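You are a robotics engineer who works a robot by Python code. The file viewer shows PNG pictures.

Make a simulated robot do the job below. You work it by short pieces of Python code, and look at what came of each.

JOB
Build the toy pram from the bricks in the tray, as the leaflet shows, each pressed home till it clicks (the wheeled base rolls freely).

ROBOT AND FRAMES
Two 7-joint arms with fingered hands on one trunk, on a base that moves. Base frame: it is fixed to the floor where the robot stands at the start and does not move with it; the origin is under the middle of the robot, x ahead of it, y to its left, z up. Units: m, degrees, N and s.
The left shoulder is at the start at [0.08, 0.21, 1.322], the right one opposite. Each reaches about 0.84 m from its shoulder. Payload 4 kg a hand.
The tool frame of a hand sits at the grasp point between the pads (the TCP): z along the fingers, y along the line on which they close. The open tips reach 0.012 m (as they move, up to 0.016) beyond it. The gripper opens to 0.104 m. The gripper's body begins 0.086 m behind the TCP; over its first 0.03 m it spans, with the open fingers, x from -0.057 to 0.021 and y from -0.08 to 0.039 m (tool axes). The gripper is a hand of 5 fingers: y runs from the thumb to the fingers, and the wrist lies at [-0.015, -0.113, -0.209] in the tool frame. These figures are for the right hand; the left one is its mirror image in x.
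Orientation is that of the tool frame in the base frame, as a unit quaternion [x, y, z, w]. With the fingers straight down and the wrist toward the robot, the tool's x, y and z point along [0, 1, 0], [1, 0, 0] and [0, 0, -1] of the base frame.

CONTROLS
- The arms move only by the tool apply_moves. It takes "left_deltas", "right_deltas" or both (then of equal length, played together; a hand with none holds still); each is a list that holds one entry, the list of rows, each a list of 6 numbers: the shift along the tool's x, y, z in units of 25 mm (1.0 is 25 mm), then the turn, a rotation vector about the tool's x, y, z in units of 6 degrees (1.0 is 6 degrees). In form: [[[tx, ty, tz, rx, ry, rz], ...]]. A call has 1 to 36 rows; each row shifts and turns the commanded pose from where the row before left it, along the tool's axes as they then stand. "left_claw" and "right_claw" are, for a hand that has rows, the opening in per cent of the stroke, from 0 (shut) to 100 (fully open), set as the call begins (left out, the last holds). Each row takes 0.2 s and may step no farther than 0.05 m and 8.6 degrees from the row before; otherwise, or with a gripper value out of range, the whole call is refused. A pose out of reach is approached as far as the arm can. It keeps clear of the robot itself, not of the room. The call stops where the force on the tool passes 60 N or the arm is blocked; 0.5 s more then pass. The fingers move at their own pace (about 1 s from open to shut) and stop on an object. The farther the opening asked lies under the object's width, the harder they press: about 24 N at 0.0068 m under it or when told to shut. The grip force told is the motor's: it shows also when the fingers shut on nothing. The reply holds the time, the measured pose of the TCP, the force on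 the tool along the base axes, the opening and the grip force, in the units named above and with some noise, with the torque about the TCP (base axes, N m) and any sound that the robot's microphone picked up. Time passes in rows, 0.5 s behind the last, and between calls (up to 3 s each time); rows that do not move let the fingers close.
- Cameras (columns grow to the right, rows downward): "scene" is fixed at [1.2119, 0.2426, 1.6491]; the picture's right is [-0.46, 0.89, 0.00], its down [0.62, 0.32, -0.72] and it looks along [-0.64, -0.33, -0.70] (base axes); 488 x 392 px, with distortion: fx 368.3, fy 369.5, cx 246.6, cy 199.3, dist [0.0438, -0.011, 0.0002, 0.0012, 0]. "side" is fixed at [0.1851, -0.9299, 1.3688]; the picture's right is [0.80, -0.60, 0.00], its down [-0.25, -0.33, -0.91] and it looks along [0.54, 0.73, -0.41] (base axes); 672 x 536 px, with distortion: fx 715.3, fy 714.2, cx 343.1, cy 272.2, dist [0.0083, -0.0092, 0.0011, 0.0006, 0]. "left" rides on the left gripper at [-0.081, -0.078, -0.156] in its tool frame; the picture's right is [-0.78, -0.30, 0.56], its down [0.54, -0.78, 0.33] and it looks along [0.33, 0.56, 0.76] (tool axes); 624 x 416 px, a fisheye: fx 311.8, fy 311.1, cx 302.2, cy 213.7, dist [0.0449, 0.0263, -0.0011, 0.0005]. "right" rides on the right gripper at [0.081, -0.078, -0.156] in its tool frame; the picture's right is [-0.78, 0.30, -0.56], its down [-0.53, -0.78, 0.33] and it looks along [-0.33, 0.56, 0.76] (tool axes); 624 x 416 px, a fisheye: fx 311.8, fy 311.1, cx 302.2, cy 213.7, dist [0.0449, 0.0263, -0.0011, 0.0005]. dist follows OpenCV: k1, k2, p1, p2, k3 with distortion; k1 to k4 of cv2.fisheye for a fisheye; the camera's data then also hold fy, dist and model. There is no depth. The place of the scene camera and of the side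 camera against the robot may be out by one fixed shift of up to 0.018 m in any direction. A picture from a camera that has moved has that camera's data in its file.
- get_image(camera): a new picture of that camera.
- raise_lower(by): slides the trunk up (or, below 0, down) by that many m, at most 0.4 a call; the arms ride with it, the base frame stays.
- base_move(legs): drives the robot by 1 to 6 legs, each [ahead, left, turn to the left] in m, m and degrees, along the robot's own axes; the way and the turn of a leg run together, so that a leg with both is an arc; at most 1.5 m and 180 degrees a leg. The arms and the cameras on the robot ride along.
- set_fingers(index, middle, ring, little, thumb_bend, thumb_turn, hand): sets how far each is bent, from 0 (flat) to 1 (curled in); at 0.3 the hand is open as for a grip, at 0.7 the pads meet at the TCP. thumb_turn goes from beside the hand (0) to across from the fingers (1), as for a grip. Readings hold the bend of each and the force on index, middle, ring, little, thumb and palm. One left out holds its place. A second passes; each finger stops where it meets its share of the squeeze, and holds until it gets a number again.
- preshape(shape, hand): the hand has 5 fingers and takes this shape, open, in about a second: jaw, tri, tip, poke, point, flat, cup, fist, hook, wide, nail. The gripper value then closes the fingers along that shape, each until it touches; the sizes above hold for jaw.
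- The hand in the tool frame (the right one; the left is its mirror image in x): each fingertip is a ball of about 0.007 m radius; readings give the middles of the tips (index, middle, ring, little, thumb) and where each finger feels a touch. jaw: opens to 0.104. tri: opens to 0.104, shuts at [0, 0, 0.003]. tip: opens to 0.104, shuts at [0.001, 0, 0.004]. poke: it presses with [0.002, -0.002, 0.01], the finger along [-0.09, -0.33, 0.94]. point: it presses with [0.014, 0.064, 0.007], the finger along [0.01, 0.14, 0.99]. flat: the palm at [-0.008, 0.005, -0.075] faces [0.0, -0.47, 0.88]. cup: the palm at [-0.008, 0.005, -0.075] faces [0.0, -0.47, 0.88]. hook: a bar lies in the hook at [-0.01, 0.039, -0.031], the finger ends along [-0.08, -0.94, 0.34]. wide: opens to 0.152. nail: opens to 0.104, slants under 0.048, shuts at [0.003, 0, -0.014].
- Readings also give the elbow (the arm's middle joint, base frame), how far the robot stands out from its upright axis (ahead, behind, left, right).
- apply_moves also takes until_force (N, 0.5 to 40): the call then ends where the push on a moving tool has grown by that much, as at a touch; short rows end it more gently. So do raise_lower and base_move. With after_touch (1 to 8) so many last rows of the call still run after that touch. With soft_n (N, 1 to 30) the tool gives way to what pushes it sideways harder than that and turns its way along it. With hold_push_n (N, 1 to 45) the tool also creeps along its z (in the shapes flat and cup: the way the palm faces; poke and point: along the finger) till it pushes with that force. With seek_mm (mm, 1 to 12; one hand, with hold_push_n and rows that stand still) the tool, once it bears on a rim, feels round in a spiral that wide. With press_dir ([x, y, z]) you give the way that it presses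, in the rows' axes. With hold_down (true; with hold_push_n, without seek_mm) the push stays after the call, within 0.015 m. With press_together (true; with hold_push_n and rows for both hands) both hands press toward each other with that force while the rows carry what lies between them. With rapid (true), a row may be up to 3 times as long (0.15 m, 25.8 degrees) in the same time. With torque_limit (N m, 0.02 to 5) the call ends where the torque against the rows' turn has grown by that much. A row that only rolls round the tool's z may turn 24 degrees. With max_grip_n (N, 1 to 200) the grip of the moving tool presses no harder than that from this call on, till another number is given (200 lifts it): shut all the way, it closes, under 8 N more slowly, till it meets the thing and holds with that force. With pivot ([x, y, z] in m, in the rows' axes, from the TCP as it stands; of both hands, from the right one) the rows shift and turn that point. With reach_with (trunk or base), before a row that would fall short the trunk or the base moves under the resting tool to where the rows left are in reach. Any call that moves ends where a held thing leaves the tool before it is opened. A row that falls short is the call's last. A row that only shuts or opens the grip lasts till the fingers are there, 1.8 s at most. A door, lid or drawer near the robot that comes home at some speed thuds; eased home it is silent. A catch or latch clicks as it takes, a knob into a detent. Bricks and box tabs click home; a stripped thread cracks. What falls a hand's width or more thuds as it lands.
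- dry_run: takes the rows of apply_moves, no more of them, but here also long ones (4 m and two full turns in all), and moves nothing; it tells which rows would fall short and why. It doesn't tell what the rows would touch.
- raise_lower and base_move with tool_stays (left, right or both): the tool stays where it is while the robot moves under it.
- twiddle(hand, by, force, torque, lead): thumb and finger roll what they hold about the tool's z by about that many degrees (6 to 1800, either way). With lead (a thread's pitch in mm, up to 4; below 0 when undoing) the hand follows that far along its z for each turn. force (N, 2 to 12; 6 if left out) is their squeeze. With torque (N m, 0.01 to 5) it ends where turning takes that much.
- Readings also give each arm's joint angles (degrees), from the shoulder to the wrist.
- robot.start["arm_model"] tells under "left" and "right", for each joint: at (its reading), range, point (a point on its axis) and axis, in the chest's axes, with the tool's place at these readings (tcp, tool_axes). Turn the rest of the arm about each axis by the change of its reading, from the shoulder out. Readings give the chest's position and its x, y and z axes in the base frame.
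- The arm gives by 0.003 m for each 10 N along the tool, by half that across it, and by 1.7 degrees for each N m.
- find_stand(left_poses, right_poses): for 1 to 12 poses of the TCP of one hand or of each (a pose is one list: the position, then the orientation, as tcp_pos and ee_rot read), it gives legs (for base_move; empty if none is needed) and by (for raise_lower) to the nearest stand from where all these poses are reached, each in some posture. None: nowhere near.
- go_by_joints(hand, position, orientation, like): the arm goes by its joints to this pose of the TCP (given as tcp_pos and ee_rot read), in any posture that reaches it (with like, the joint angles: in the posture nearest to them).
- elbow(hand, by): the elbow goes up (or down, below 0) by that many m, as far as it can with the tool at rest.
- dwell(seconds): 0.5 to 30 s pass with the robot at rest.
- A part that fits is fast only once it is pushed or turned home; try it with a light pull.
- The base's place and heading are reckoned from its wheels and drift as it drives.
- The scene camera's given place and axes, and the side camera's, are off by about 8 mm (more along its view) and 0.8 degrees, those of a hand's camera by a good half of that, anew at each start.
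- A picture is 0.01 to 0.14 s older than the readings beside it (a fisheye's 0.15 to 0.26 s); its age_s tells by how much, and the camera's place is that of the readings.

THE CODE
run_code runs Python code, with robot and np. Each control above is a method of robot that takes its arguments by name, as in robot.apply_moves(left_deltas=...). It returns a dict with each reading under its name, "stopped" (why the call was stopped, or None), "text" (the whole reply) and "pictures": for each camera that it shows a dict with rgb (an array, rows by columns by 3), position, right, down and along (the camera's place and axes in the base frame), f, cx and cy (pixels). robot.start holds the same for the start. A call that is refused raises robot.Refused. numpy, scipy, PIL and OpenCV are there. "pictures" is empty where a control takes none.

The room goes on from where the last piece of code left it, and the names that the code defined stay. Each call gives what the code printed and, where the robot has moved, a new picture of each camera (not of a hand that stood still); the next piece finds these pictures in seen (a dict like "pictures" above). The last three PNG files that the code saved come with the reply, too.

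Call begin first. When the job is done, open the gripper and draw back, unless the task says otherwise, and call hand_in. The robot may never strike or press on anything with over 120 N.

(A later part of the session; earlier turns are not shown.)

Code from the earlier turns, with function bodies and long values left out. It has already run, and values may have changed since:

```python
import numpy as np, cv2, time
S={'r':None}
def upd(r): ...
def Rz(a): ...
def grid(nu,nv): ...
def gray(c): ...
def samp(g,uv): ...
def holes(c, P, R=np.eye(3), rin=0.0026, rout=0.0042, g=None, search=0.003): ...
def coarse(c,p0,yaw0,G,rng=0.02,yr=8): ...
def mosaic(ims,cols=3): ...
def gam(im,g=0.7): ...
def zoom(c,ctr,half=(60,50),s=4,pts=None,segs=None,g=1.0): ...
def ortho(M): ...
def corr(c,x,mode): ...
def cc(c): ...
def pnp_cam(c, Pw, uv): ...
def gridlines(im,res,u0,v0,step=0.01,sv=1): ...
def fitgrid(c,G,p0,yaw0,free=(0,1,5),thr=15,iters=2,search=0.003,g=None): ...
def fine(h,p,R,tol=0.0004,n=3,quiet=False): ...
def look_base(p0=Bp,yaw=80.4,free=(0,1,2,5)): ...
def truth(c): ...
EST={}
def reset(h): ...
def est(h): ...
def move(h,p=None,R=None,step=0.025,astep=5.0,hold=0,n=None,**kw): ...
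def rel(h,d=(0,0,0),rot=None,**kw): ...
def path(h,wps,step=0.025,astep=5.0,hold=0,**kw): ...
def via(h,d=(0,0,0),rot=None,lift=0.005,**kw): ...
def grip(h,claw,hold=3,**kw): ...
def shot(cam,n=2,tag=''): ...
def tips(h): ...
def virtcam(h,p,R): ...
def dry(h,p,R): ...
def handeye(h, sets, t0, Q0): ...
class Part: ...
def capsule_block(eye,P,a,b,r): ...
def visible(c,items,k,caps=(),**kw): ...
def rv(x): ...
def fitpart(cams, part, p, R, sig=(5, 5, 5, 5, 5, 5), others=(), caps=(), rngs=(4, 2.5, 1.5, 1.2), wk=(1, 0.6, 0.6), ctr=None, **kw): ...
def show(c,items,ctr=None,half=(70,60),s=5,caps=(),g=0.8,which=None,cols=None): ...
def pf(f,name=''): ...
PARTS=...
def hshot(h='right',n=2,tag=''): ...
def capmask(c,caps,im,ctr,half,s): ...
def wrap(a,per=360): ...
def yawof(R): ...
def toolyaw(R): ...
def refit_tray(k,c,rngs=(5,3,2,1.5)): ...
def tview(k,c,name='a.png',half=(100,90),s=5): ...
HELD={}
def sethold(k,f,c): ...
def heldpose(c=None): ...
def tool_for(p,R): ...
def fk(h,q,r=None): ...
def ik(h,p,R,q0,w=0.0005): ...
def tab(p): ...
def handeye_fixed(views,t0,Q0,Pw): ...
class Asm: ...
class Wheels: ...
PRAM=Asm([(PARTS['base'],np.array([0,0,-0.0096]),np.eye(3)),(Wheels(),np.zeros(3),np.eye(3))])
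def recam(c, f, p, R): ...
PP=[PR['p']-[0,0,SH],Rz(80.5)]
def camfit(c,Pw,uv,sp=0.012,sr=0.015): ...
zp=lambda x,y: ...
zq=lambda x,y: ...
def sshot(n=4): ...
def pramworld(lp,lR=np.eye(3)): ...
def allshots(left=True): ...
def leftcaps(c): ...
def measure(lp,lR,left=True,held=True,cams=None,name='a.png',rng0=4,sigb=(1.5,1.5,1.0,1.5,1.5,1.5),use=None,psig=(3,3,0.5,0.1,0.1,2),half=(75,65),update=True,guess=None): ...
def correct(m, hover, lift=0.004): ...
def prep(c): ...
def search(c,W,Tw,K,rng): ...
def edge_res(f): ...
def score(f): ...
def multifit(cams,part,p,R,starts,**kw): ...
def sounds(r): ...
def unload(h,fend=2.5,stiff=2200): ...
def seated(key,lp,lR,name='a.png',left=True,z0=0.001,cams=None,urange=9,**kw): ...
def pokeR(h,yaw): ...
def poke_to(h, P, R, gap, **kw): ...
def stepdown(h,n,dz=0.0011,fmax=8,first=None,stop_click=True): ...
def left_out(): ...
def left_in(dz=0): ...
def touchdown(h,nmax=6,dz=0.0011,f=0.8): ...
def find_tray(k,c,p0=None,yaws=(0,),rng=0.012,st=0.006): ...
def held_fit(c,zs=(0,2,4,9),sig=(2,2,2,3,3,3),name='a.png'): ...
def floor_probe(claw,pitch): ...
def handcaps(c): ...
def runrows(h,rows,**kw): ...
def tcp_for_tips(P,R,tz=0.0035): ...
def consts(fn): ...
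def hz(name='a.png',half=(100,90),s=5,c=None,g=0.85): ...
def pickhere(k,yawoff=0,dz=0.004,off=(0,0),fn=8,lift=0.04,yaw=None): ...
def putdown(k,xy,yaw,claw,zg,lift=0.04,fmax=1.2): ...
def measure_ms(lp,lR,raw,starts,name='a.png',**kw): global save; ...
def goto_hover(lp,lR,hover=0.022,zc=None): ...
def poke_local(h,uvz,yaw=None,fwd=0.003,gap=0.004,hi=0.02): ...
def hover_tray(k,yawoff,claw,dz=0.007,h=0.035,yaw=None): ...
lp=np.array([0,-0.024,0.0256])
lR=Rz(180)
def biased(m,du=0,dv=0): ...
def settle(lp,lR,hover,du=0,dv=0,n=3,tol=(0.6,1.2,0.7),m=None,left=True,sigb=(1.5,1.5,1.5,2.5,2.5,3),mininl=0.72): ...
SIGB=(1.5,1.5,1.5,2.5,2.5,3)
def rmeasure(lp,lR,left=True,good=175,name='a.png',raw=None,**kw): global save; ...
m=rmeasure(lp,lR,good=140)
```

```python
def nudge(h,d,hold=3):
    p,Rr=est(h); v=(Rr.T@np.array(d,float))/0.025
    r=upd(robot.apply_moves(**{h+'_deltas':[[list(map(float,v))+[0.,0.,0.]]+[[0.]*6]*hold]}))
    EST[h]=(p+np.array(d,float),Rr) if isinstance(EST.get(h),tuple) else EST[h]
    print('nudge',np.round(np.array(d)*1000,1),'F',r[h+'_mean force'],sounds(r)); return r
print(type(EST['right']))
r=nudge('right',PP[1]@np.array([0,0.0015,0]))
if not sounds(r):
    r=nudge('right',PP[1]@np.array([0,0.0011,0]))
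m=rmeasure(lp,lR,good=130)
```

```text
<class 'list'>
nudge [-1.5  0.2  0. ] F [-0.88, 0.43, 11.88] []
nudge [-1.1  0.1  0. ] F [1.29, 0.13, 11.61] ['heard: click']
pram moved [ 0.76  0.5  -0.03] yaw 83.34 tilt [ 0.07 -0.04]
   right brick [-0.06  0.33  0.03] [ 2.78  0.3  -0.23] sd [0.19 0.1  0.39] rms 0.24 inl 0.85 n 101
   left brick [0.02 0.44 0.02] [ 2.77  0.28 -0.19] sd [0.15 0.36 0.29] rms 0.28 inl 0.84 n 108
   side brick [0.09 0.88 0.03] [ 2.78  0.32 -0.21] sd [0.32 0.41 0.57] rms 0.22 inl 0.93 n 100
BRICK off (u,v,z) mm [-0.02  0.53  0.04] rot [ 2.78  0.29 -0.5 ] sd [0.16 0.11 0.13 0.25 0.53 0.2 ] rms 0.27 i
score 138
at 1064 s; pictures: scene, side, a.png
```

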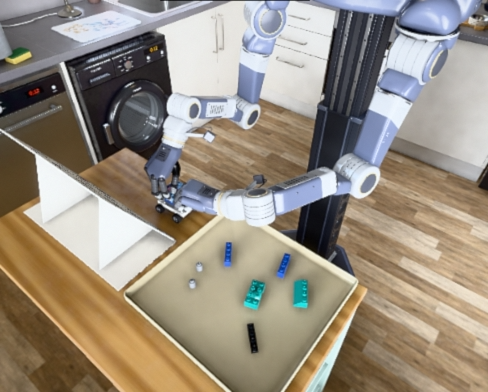

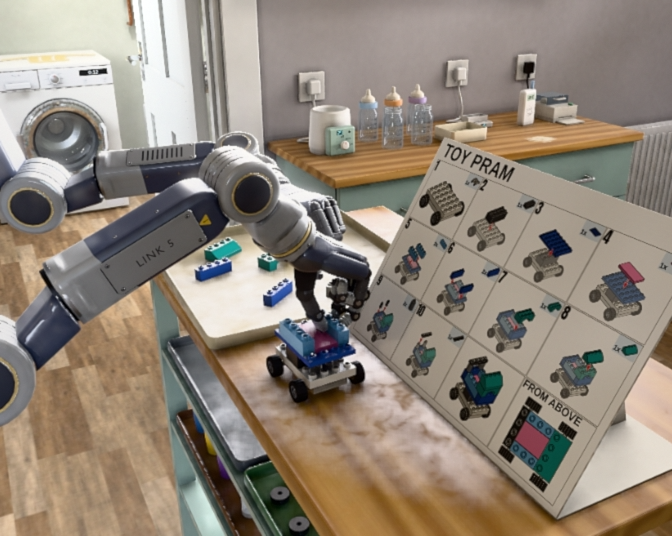

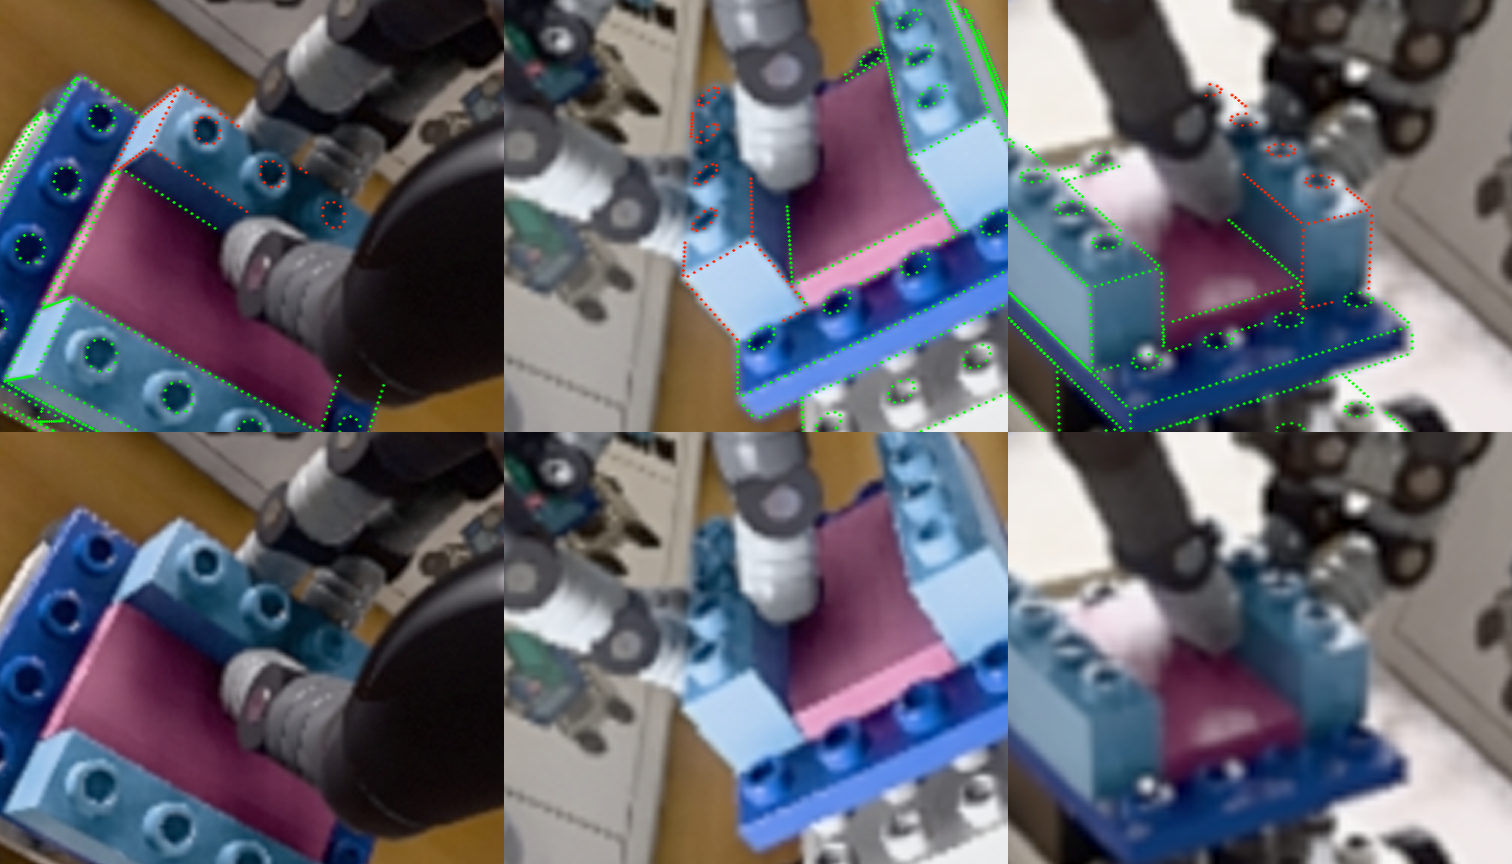

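```python
def nudge(h,d,hold=3):
    p,Rr=est(h); v=(Rr.T@np.array(d,float))/0.025
    r=upd(robot.apply_moves(**{h+'_deltas':[[list(map(float,v))+[0.,0.,0.]]+[[0.]*6]*hold]}))
    EST[h][0]=p+np.array(d,float)
    print('nudge',np.round(np.array(d)*1000,1),'F',r[h+'_mean force'],sounds(r)); return r
print(len(EST['right']),EST['right'][0])
unload('right',fend=1.5,stiff=2000)
grip('right',24,hold=4)
rel('right',[0,0,0.045],step=0.006,hold=1,quiet=True)
upd(robot.preshape(shape='poke',hand='right'))
m=seated('lightB',lp,lR,z0=0.0)
```

```text
3 [ 0.6474 -0.2758  0.9538]
  unload F 11.94 up 4.6 []
  unload F 4.63 up 1.5 []
  unload F 2.88 up 1.1 []
  unload F 1.78 up 1.1 []
  F -0.08
r p=[ 0.6463 -0.2744  0.9621] yaw=-3.8 z=[ 0.03   0.023 -0.999] F=[-0.9, 0.7, -0.6] M=[0.03, -0.02, -0.01] w=0.025 g=0.2 ff=[0.1, 0.0, 0.0, 0.2, 0.0, 0.0] | right joints allow a turn about the tool's z of: [90.0, -190.0]
   right pram dx [-0.1   0.39 -0.15  0.1   0.22 -0.03] rms 0.30 inl 0.79 n 976
   left pram dx [-0.55 -2.06  0.17  0.08  0.2  -0.13] rms 0.29 inl 0.78 n 959
   side pram dx [ 1.23  0.23 -0.84 -0.12 -0.19 -0.2 ] rms 0.22 inl 0.93 n 901
pram moved [-1.1   2.62  0.  ] yaw 83.42 tilt [ 0.05 -0.07]
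   scores [266. 266. 266. 266. 266.] [0.1, 0.0, 0.0, 0.0, 0.1]
   right brick [ 0.    0.05 -0.26] [ 1.34 -0.16  0.11] sd [0.1 0.1 0.2] rms 0.22 inl 0.88 n 176
   left brick [-0.18  0.06 -0.24] [ 1.3  -0.29 -0.1 ] sd [0.11 0.34 0.19] rms 0.26 inl 0.89 n 167
   side brick [ 0.09  0.17 -0.23] [ 1.29 -0.08 -0.86] sd [0.22 0.34 0.32] rms 0.22 inl 0.95 n 159
BRICK off (u,v,z) mm [ 0.    0.09 -0.23] rot [ 1.31 -0.2  -0.09] sd [0.14 0.1  0.1  0.21 0.43 0.14] rms 0.25 inl 0.89
at 1076 s; pictures: scene, right, side, a.png
```

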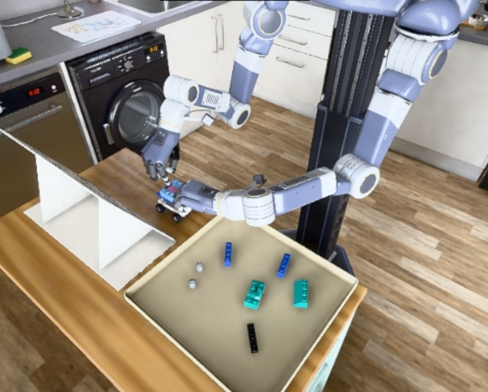

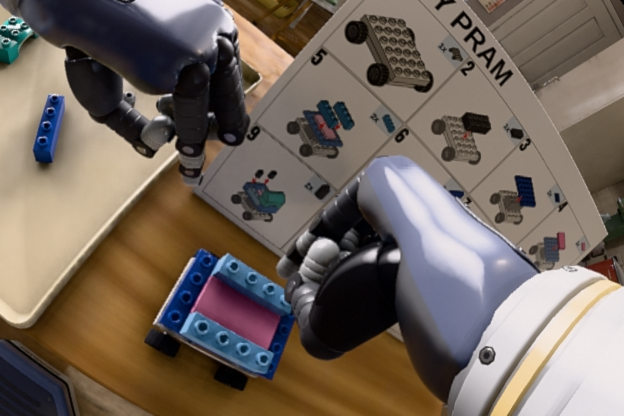

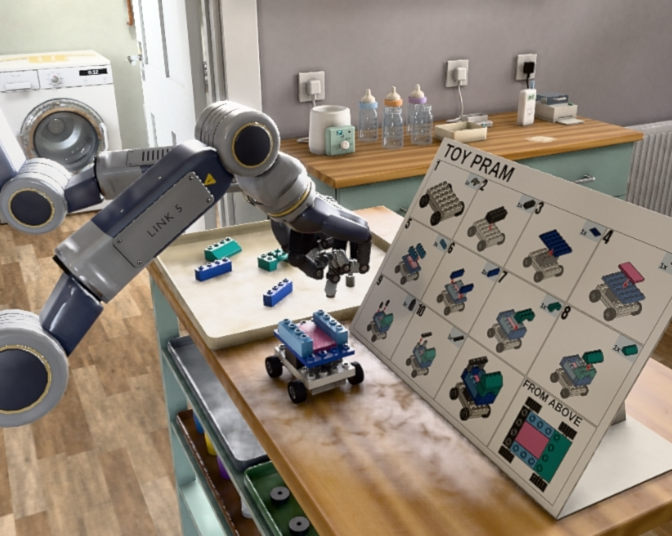

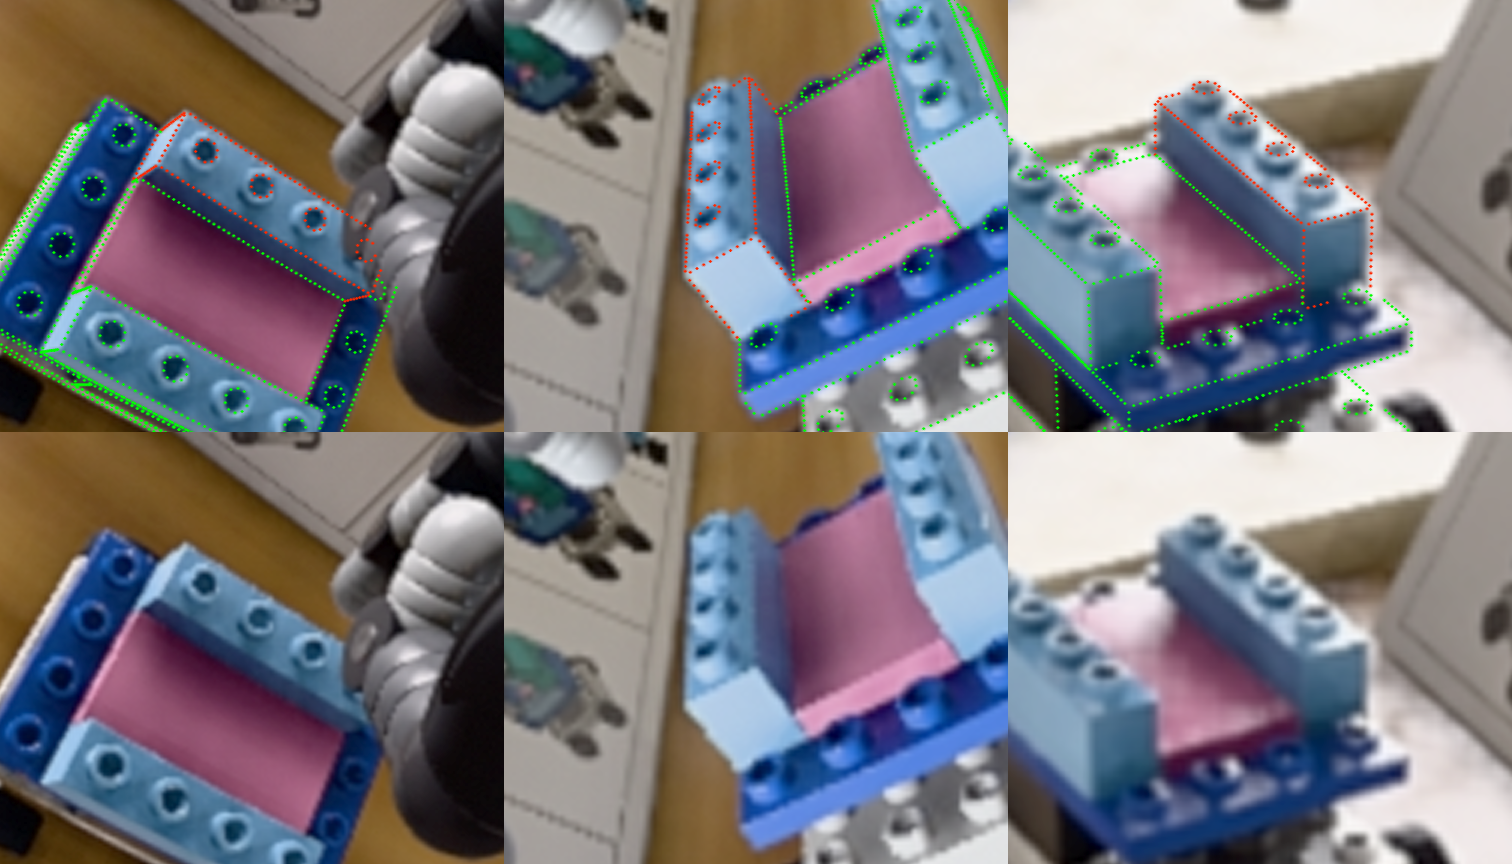

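```python
Pt,Rp=poke_local('right',[0.008,-0.024,0.0256+0.0236],fwd=0.004)
stepdown('right',12,dz=0.0018,fmax=11,stop_click=False)
unload('right',fend=1.5,stiff=1400)
rel('right',[0,0,0.04],step=0.008,hold=1,quiet=True)
m=seated('lightB',lp,lR,z0=0.0)
```

```text
tip local [  9.2 -18.6  59.6]
down 1.8 p [0.6384, -0.2686, 0.9779] F [-0.35  0.17 -0.11] ff [0.0, 0.0, 0.0] tip [2.1 1.5 3. ] []
down 3.6 p [0.6401, -0.2678, 0.9753] F [0.36 0.5  0.2 ] ff [0.3, 0.1, 0.1] tip [2.1 1.5 3. ] []
down 5.4 p [0.6376, -0.2684, 0.975] F [-0.05 -0.04  2.58] ff [2.6, 0.0, 0.0] tip [1.8 0.  3. ] []
down 7.2 p [0.6379, -0.2687, 0.9748] F [ 0.24 -0.37  5.27] ff [4.2, 0.1, 0.1] tip [1.8 0.  3. ] []
down 9.0 p [0.6377, -0.2682, 0.9737] F [0.37 0.14 8.07] ff [8.4, 0.0, 0.0] tip [1.8 0.  3. ] []
down 10.8 p [0.6386, -0.2686, 0.9744] F [-1.52 -0.19 11.41] ff [12.1, 0.0, 0.1] tip [2.3 1.2 3.1] []
  unload F 12.23 up 6.8 []
  unload F 2.49 up 1.1 []
  F 0.41
   right pram dx [-0.2   0.25 -0.18  0.06  0.29 -0.07] rms 0.25 inl 0.87 n 982
   left pram dx [-0.19 -1.33  0.03  0.09  0.21 -0.06] rms 0.29 inl 0.79 n 960
   side pram dx [ 1.36  0.7  -0.66 -0.13 -0.2  -0.18] rms 0.23 inl 0.91 n 898
pram moved [-1.55  0.78  0.08] yaw 83.33 tilt [ 0.06 -0.05]
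   scores [265. 265. 265. 264. 264.] [0.0, 0.0, 0.1, 0.1, 0.2]
   right brick [ 0.03 -0.04 -0.25] [ 1.37 -0.12 -0.06] sd [0.14 0.1  0.24] rms 0.22 inl 0.93 n 175
   left brick [-0.08  0.13 -0.23] [ 1.35 -0.21 -0.13] sd [0.11 0.35 0.2 ] rms 0.28 inl 0.87 n 166
   side brick [ 0.13  0.28 -0.22] [ 1.33 -0.02 -1.01] sd [0.22 0.34 0.32] rms 0.23 inl 0.95 n 159
BRICK off (u,v,z) mm [ 0.04  0.11 -0.21] rot [ 1.36 -0.13 -0.16] sd [0.13 0.1  0.1  0.2  0.42 0.16] rms 0.26 inl 0.88
at 1089 s; pictures: scene, right, side, a.png
```

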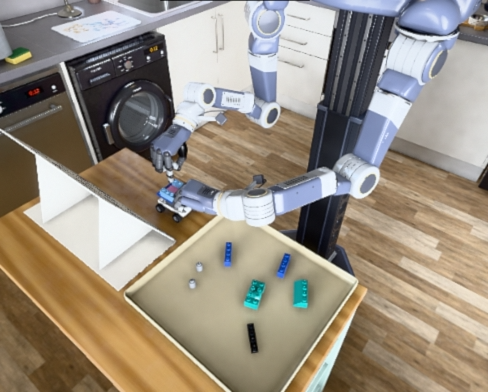

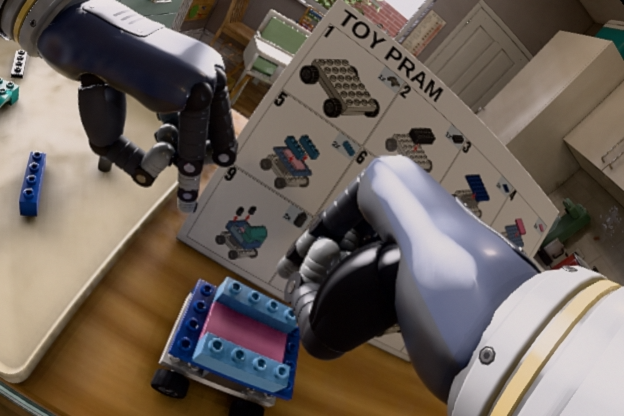

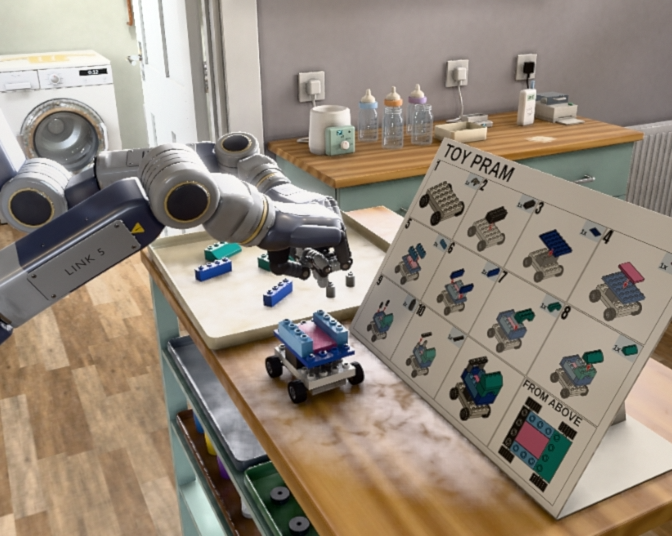

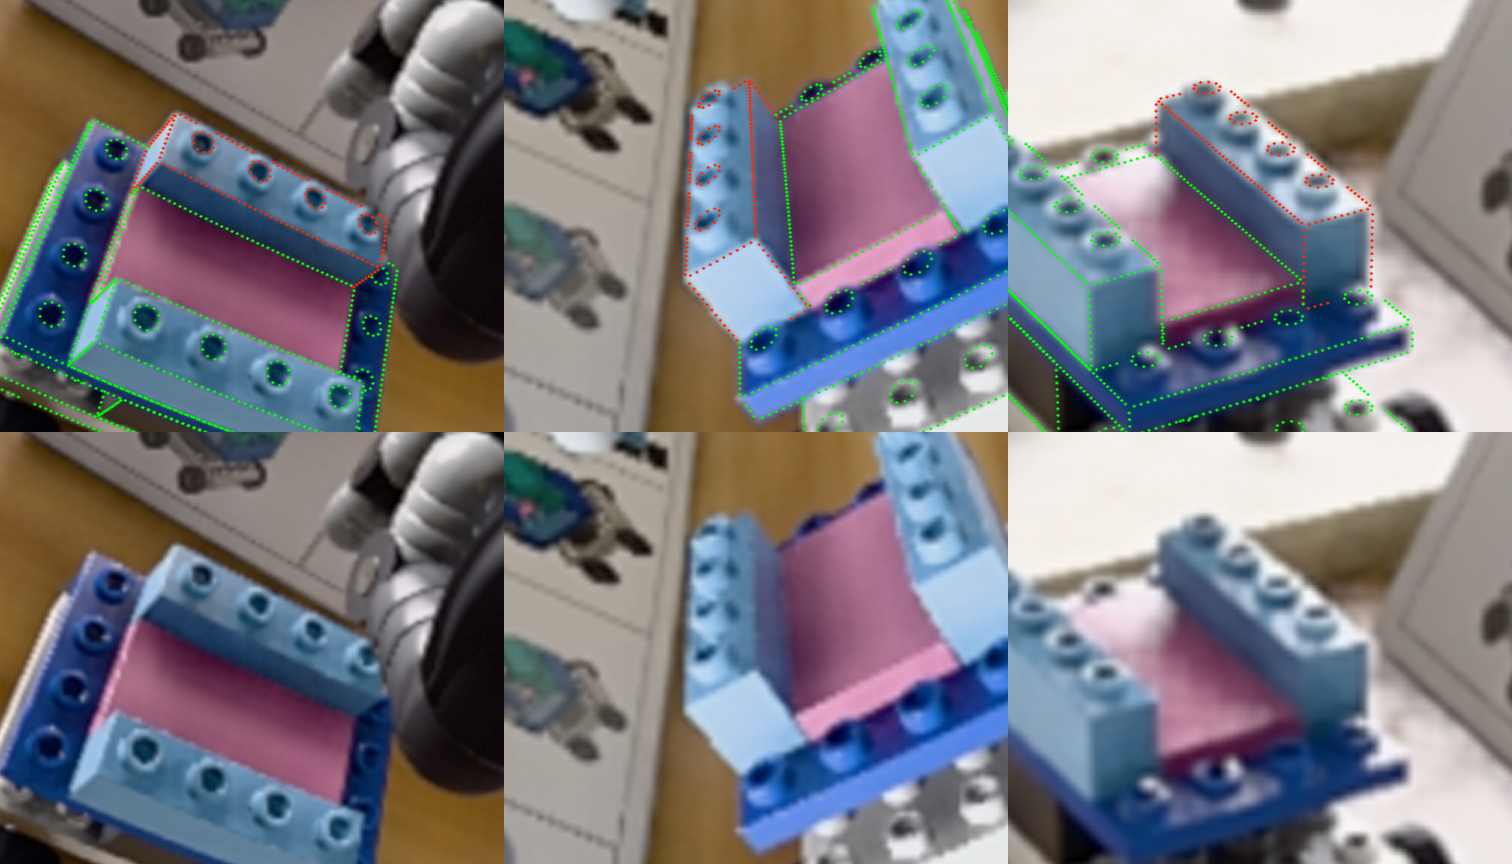

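```python
PRAM.items.append((PARTS['b14'],lp.copy(),lR.copy()))
left_out()
upd(robot.preshape(shape='tip',hand='right'))
c=hover_tray('blueB',0,75,dz=0.005,h=0.03)
print(np.array(S['r']['right_fingertips']).round(4))
```

```text
left elbow [0.3823, 0.2457, 1.0342] [39.9, 20.3, 20.7, 98.2, 61.3, -69.9, -57.1]
27.0 every row is in reach
r p=[ 0.7082 -0.0542  0.9361] yaw=26.6 z=[-0.005  0.003 -1.   ] F=[0.3, 0.2, -0.2] M=[-0.01, 0.03, 0.0] w=0.0776 g=0.1 ff=[0.1, 0.0, 0.0, 0.1, 0.0, 0.1] | right joints allow a turn about the tool's z of: [140.0, -100.0]
blueB p [ 0.7061 -0.0535  0.8874] yaw 27.51 tilt [0. 0.] sd [0.16 0.07 0.3  0.   0.   0.14] rms 0.26 inl 0.93 n 230
elbow [0.3633, -0.2661, 1.0677]
[[ 0.0003  0.0457  0.0038]
 [-0.0091 -0.0045 -0.0468]
 [-0.0249 -0.0074 -0.0542]
 [-0.0361 -0.0085 -0.0619]
 [ 0.0006 -0.0471  0.002 ]]
at 1101 s; pictures: scene, right, left, side, a.png
```

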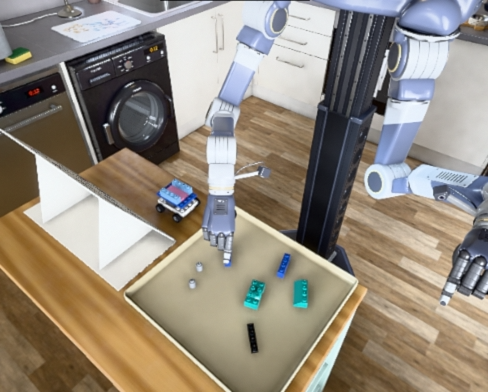

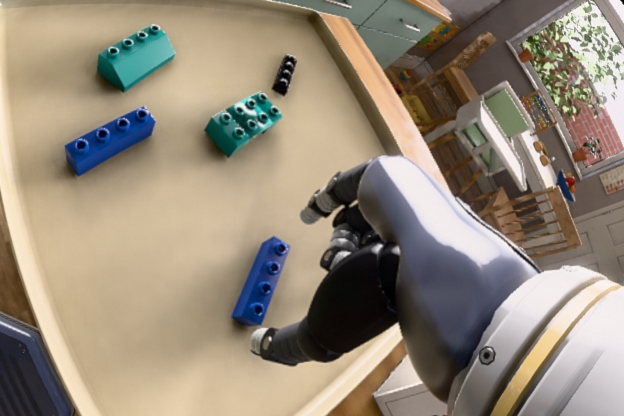

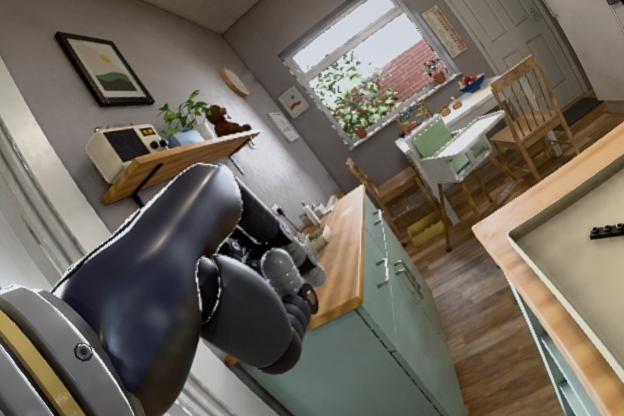

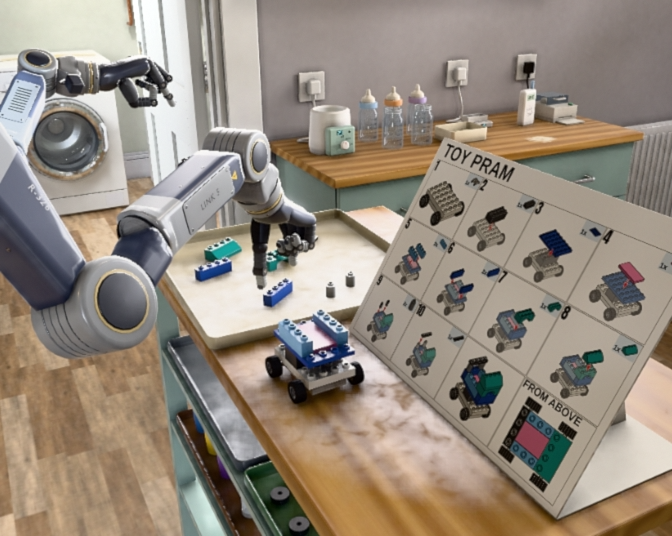

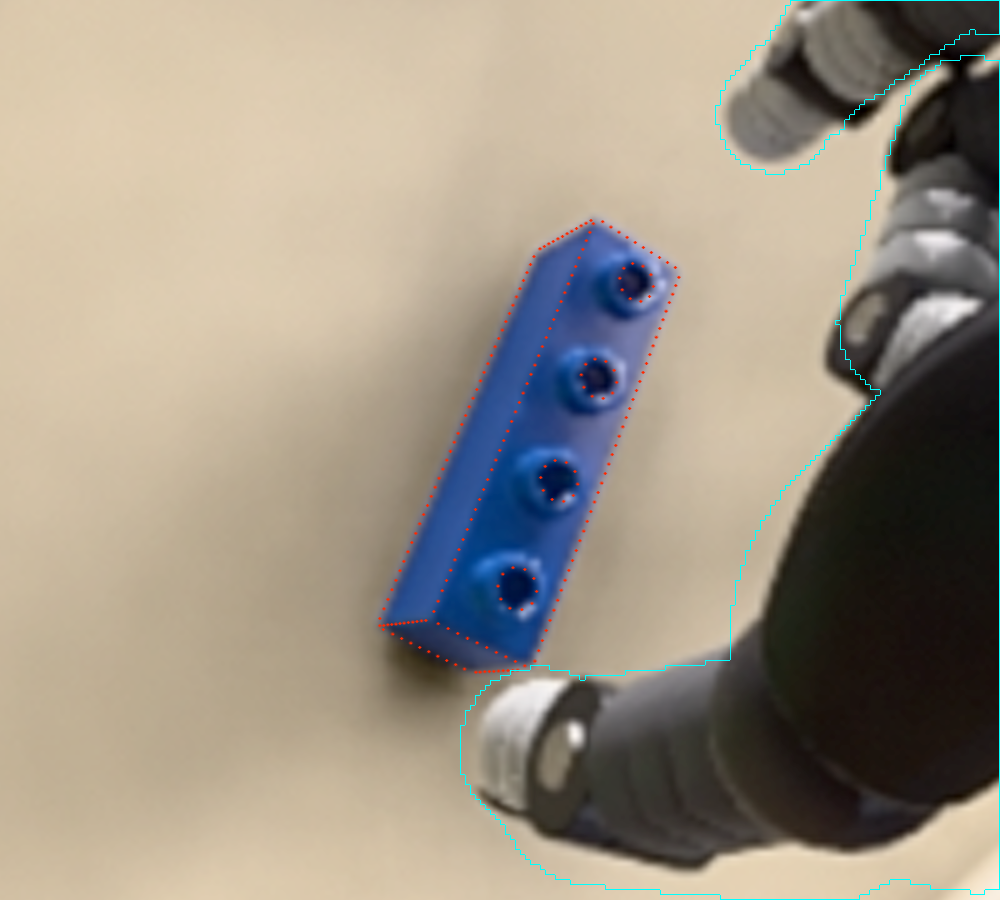

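```python
if pickhere('blueB',yawoff=0,dz=0.005,off=(-0.0004,0.0007),fn=8):
    c=hshot(); f=refit_tray('blueB',c); sethold('blueB',f,c)
    rel('right',[0,0,0.03],step=0.006,hold=2)
    c=hshot(); held_fit(c,zs=(0,2))
```

```text
r p=[ 0.7078 -0.0548  0.9243] yaw=27.5 z=[ 0.002  0.003 -1.   ] F=[-0.5, 0.5, -0.4] M=[0.01, -0.02, -0.01] w=0.0776 g=0.1 ff=[0.1, 0.1, 0.1, 0.1, 0.0, 0.1] | right joints allow a turn about the tool's z of: [130.0, -100.0]
r p=[ 0.707  -0.0527  0.9065] yaw=27.5 z=[ 0.001  0.002 -1.   ] F=[0.3, 0.8, -0.6] M=[-0.04, 0.04, 0.02] w=0.0776 g=0.1 ff=[0.0, 0.1, 0.1, 0.1, 0.1, 0.1] | right joints allow a turn about the tool's z of: [130.0, -100.0]
r p=[ 0.7069 -0.0528  0.9065] yaw=27.5 z=[ 0.001  0.002 -1.   ] F=[-0.3, -1.4, 0.5] M=[-0.01, -0.01, 0.01] w=0.0586 g=7.4 ff=[7.6, 0.0, 0.0, 0.0, 7.6, 0.1] | right joints allow a turn about the tool's z of: [130.0, -100.0]
[[-0.0002, 0.0365, 0.004], [-0.01, -0.0023, -0.0585], [0.0004, -0.0376, 0.0028]] [[0.0, 0.032, 0.0049], None, None, None, [0.0009, -0.0314, 0.0029]]
blueB p [ 0.7084 -0.0529  0.8877] yaw 27.51 tilt [0. 0.] sd [0.21 0.08 0.3  0.   0.   0.13] rms 0.24 inl 0.91 n 193
held blueB t [-0.3   1.49 18.39] long axis [-0.      1.      0.0003] up [ 0.0002  0.0003 -1.    ]
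r p=[ 0.7081 -0.0521  0.9365] yaw=27.5 z=[ 0.002  0.003 -1.   ] F=[0.2, -0.1, 0.2] M=[-0.04, -0.02, -0.03] w=0.0586 g=8.7 ff=[7.6, 0.1, 0.0, 0.0, 7.6, 0.0] | right joints allow a turn about the tool's z of: [140.0, -100.0]
 p [ 0.7095 -0.0531  0.9162] yaw 27.54 tilt [0.12 0.01] sd [0.42 0.11 0.57 0.37 0.44 0.22] rms 0.17 inl 0.94 n 188
[133. 133. 133. 133.]
in tool [-1.   2.2 19.9] touch [[-0.0005, 0.0321, 0.0037], None, None, None, [0.0002, -0.0312, 0.0035]] tips [[-0.2, 36.5, 4.0], [-10.0, -2.3, -58.5], [0.4, -37.6, 2.8]]
at 1109 s; pictures: scene, right, side, a.png
```

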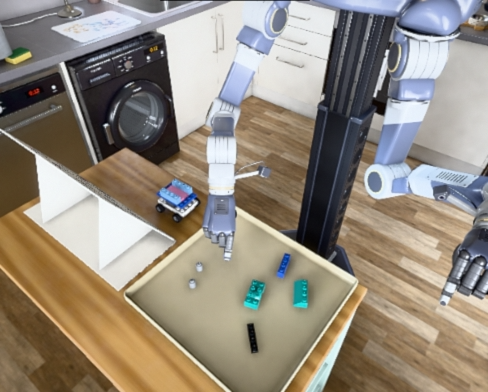

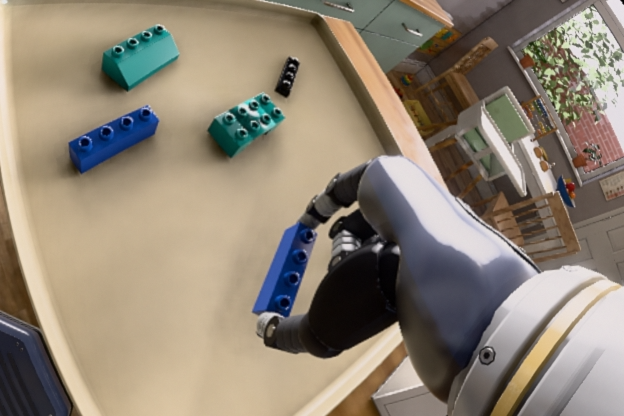

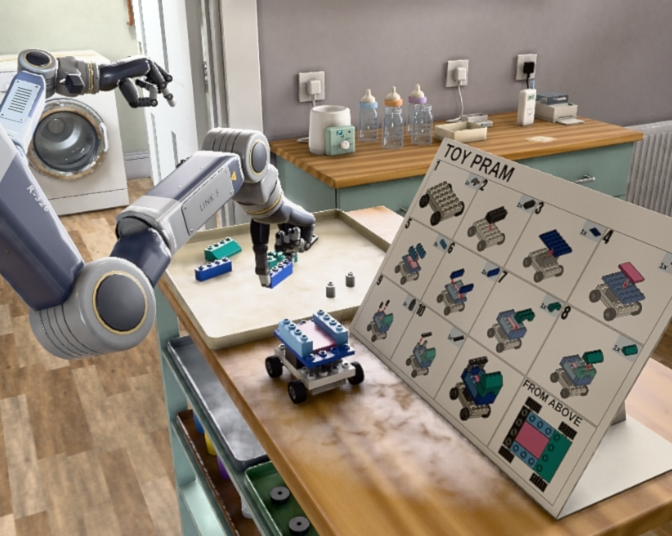

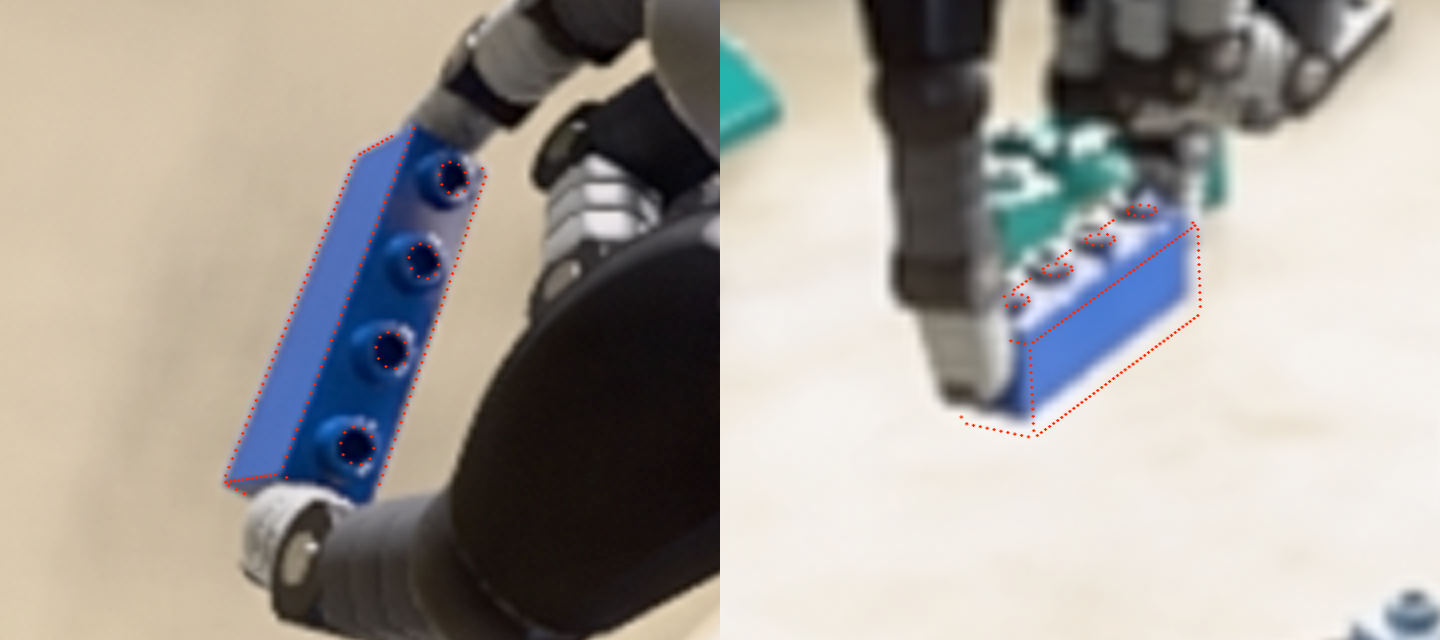

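```python
lp=np.array([-0.040,0,0.0256]); lR=Rz(-90)
HELD['t']=HELD['t']+np.array([0.0003,-0.0008,-0.0008])
goto_hover(lp+[-0.003,0,0],lR,hover=0.027)
left_in()
m=rmeasure(lp,lR,urange=5)
```

```text
r p=[ 0.6156 -0.3151  0.9875] yaw=-6.7 z=[ 0.  0. -1.] F=[0.3, -0.5, -0.4] M=[-0.01, -0.02, 0.01] w=0.0584 g=7.8 ff=[7.6, 0.1, 0.0, 0.0, 7.6, 0.1] | right joints allow a turn about the tool's z of: [80.0, -190.0]
left elbow [0.4308, 0.1692, 1.0563] [-9.4, 30.6, -10.3, 64.0, 72.1, -62.3, -75.0]
pram moved [-1.8   0.19  0.17] yaw 83.20 tilt [ 0.07 -0.02]
   right brick [-1.46 -1.51 25.49] [-0.12 -0.28  0.02] sd [0.13 0.09 0.14] rms 0.19 inl 0.93 n 188
   left brick [-1.66 -1.32 25.52] [-0.15 -0.28  0.36] sd [0.18 0.79 0.86] rms 0.38 inl 0.63 n 175
   side brick [-1.41 -1.57 25.51] [-0.08 -0.29  0.46] sd [0.25 0.27 0.44] rms 0.21 inl 0.96 n 168
BRICK off (u,v,z) mm [-1.45 -1.49 25.51] rot [-0.13 -0.28  0.05] sd [0.1  0.08 0.08 0.28 0.21 0.13] rms 0.21 i
score 230
at 1123 s; pictures: scene, right, left, side, a.png
```

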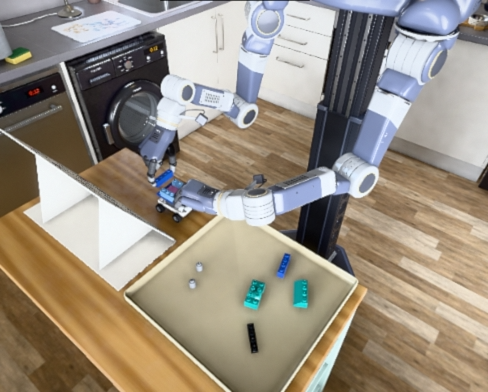

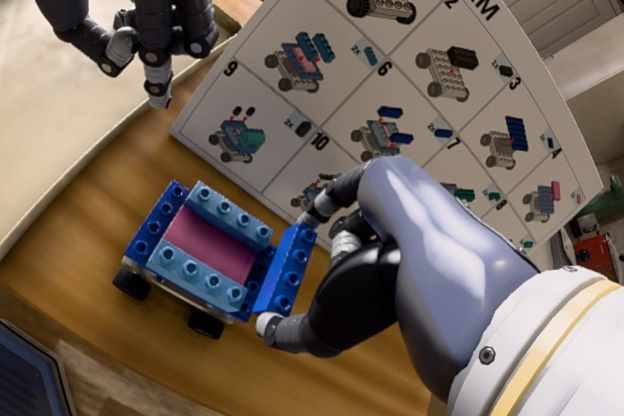

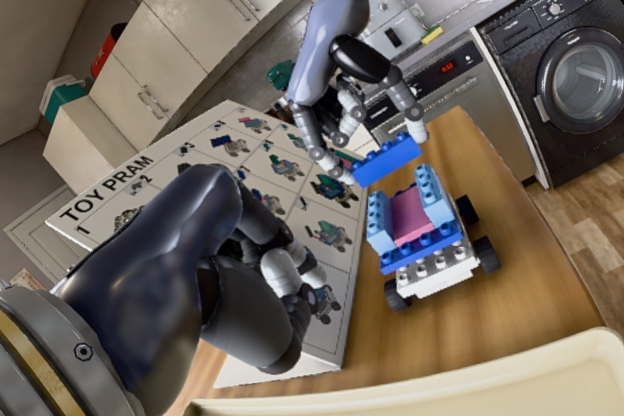

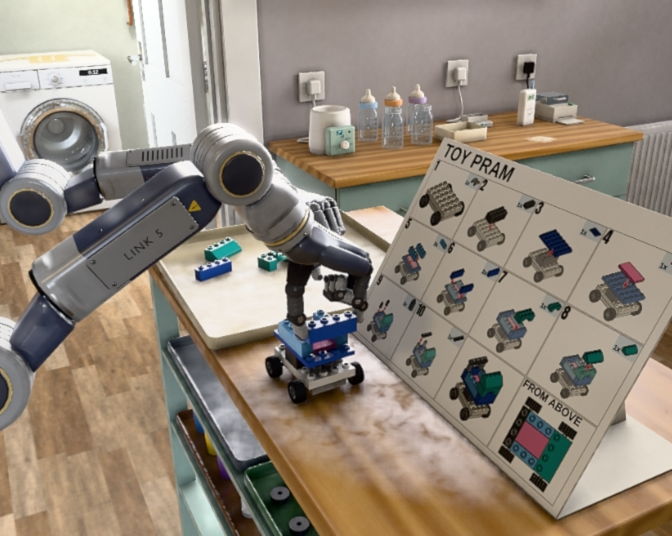

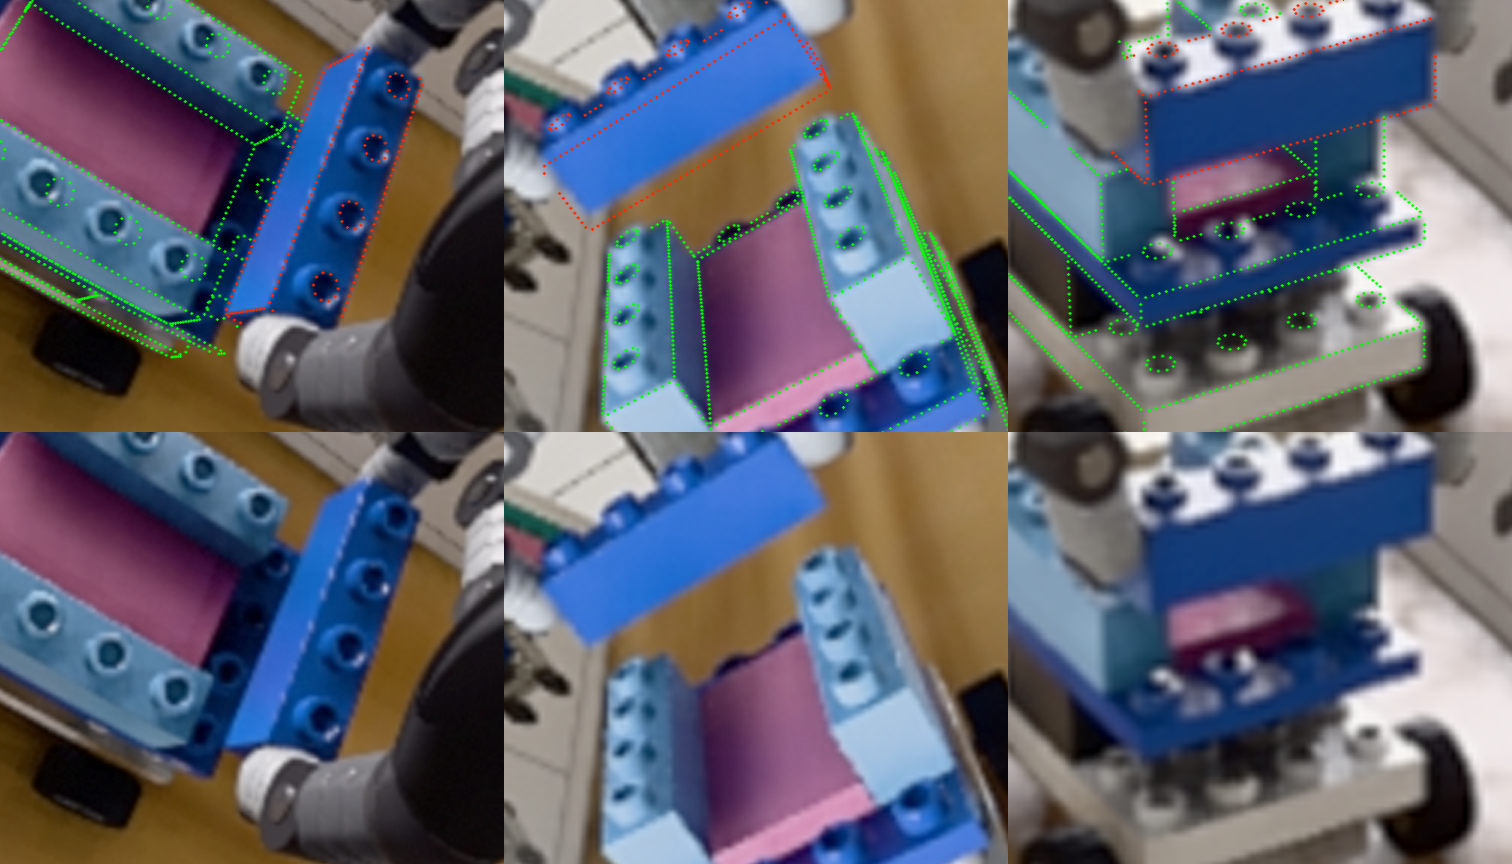

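```python
raw=m['raw']
PP0=[PP[0].copy(),PP[1].copy()]
PP[0]=PP[0]+PP[1]@np.array([0.003,0,0])
m=measure(lp,lR,cams=raw,sigb=SIGB,urange=0,guess=(m['fb']['p']+[0,0,0.001],m['fb']['R']))
```

```text
right pram dx [-0.19  0.18 -0.31  0.05  0.26 -0.13] rms 0.21 inl 0.93 n 980
   left pram dx [-0.33 -3.34  0.34  0.1   0.1   0.06] rms 0.29 inl 0.79 n 1130
   side pram dx [ 1.27 -0.41 -1.1  -0.12 -0.13 -0.22] rms 0.23 inl 0.91 n 881
pram moved [-0.14  0.11 -0.04] yaw 83.31 tilt [ 0.05 -0.04]
   scores [297. 297. 297. 297. 297.] [0.0, 0.0, 0.0, 0.0, 0.0]
   right brick [-4.76 -0.61 27.46] [ 0.02  0.15 -0.15] sd [0.13 0.09 0.14] rms 0.25 inl 0.91 n 195
   left brick [-5.04 -1.04 27.51] [-0.1   0.12  0.03] sd [0.15 0.39 0.58] rms 0.21 inl 0.92 n 162
   side brick [-4.62  0.05 27.54] [-0.02  0.08  0.48] sd [0.24 0.27 0.43] rms 0.22 inl 0.94 n 175
BRICK off (u,v,z) mm [-4.72 -0.58 27.56] rot [-0.07  0.11 -0.08] sd [0.09 0.07 0.06 0.26 0.16 0.13] rms 0.25 inl 0.86
at 1123 s; pictures: a.png
```

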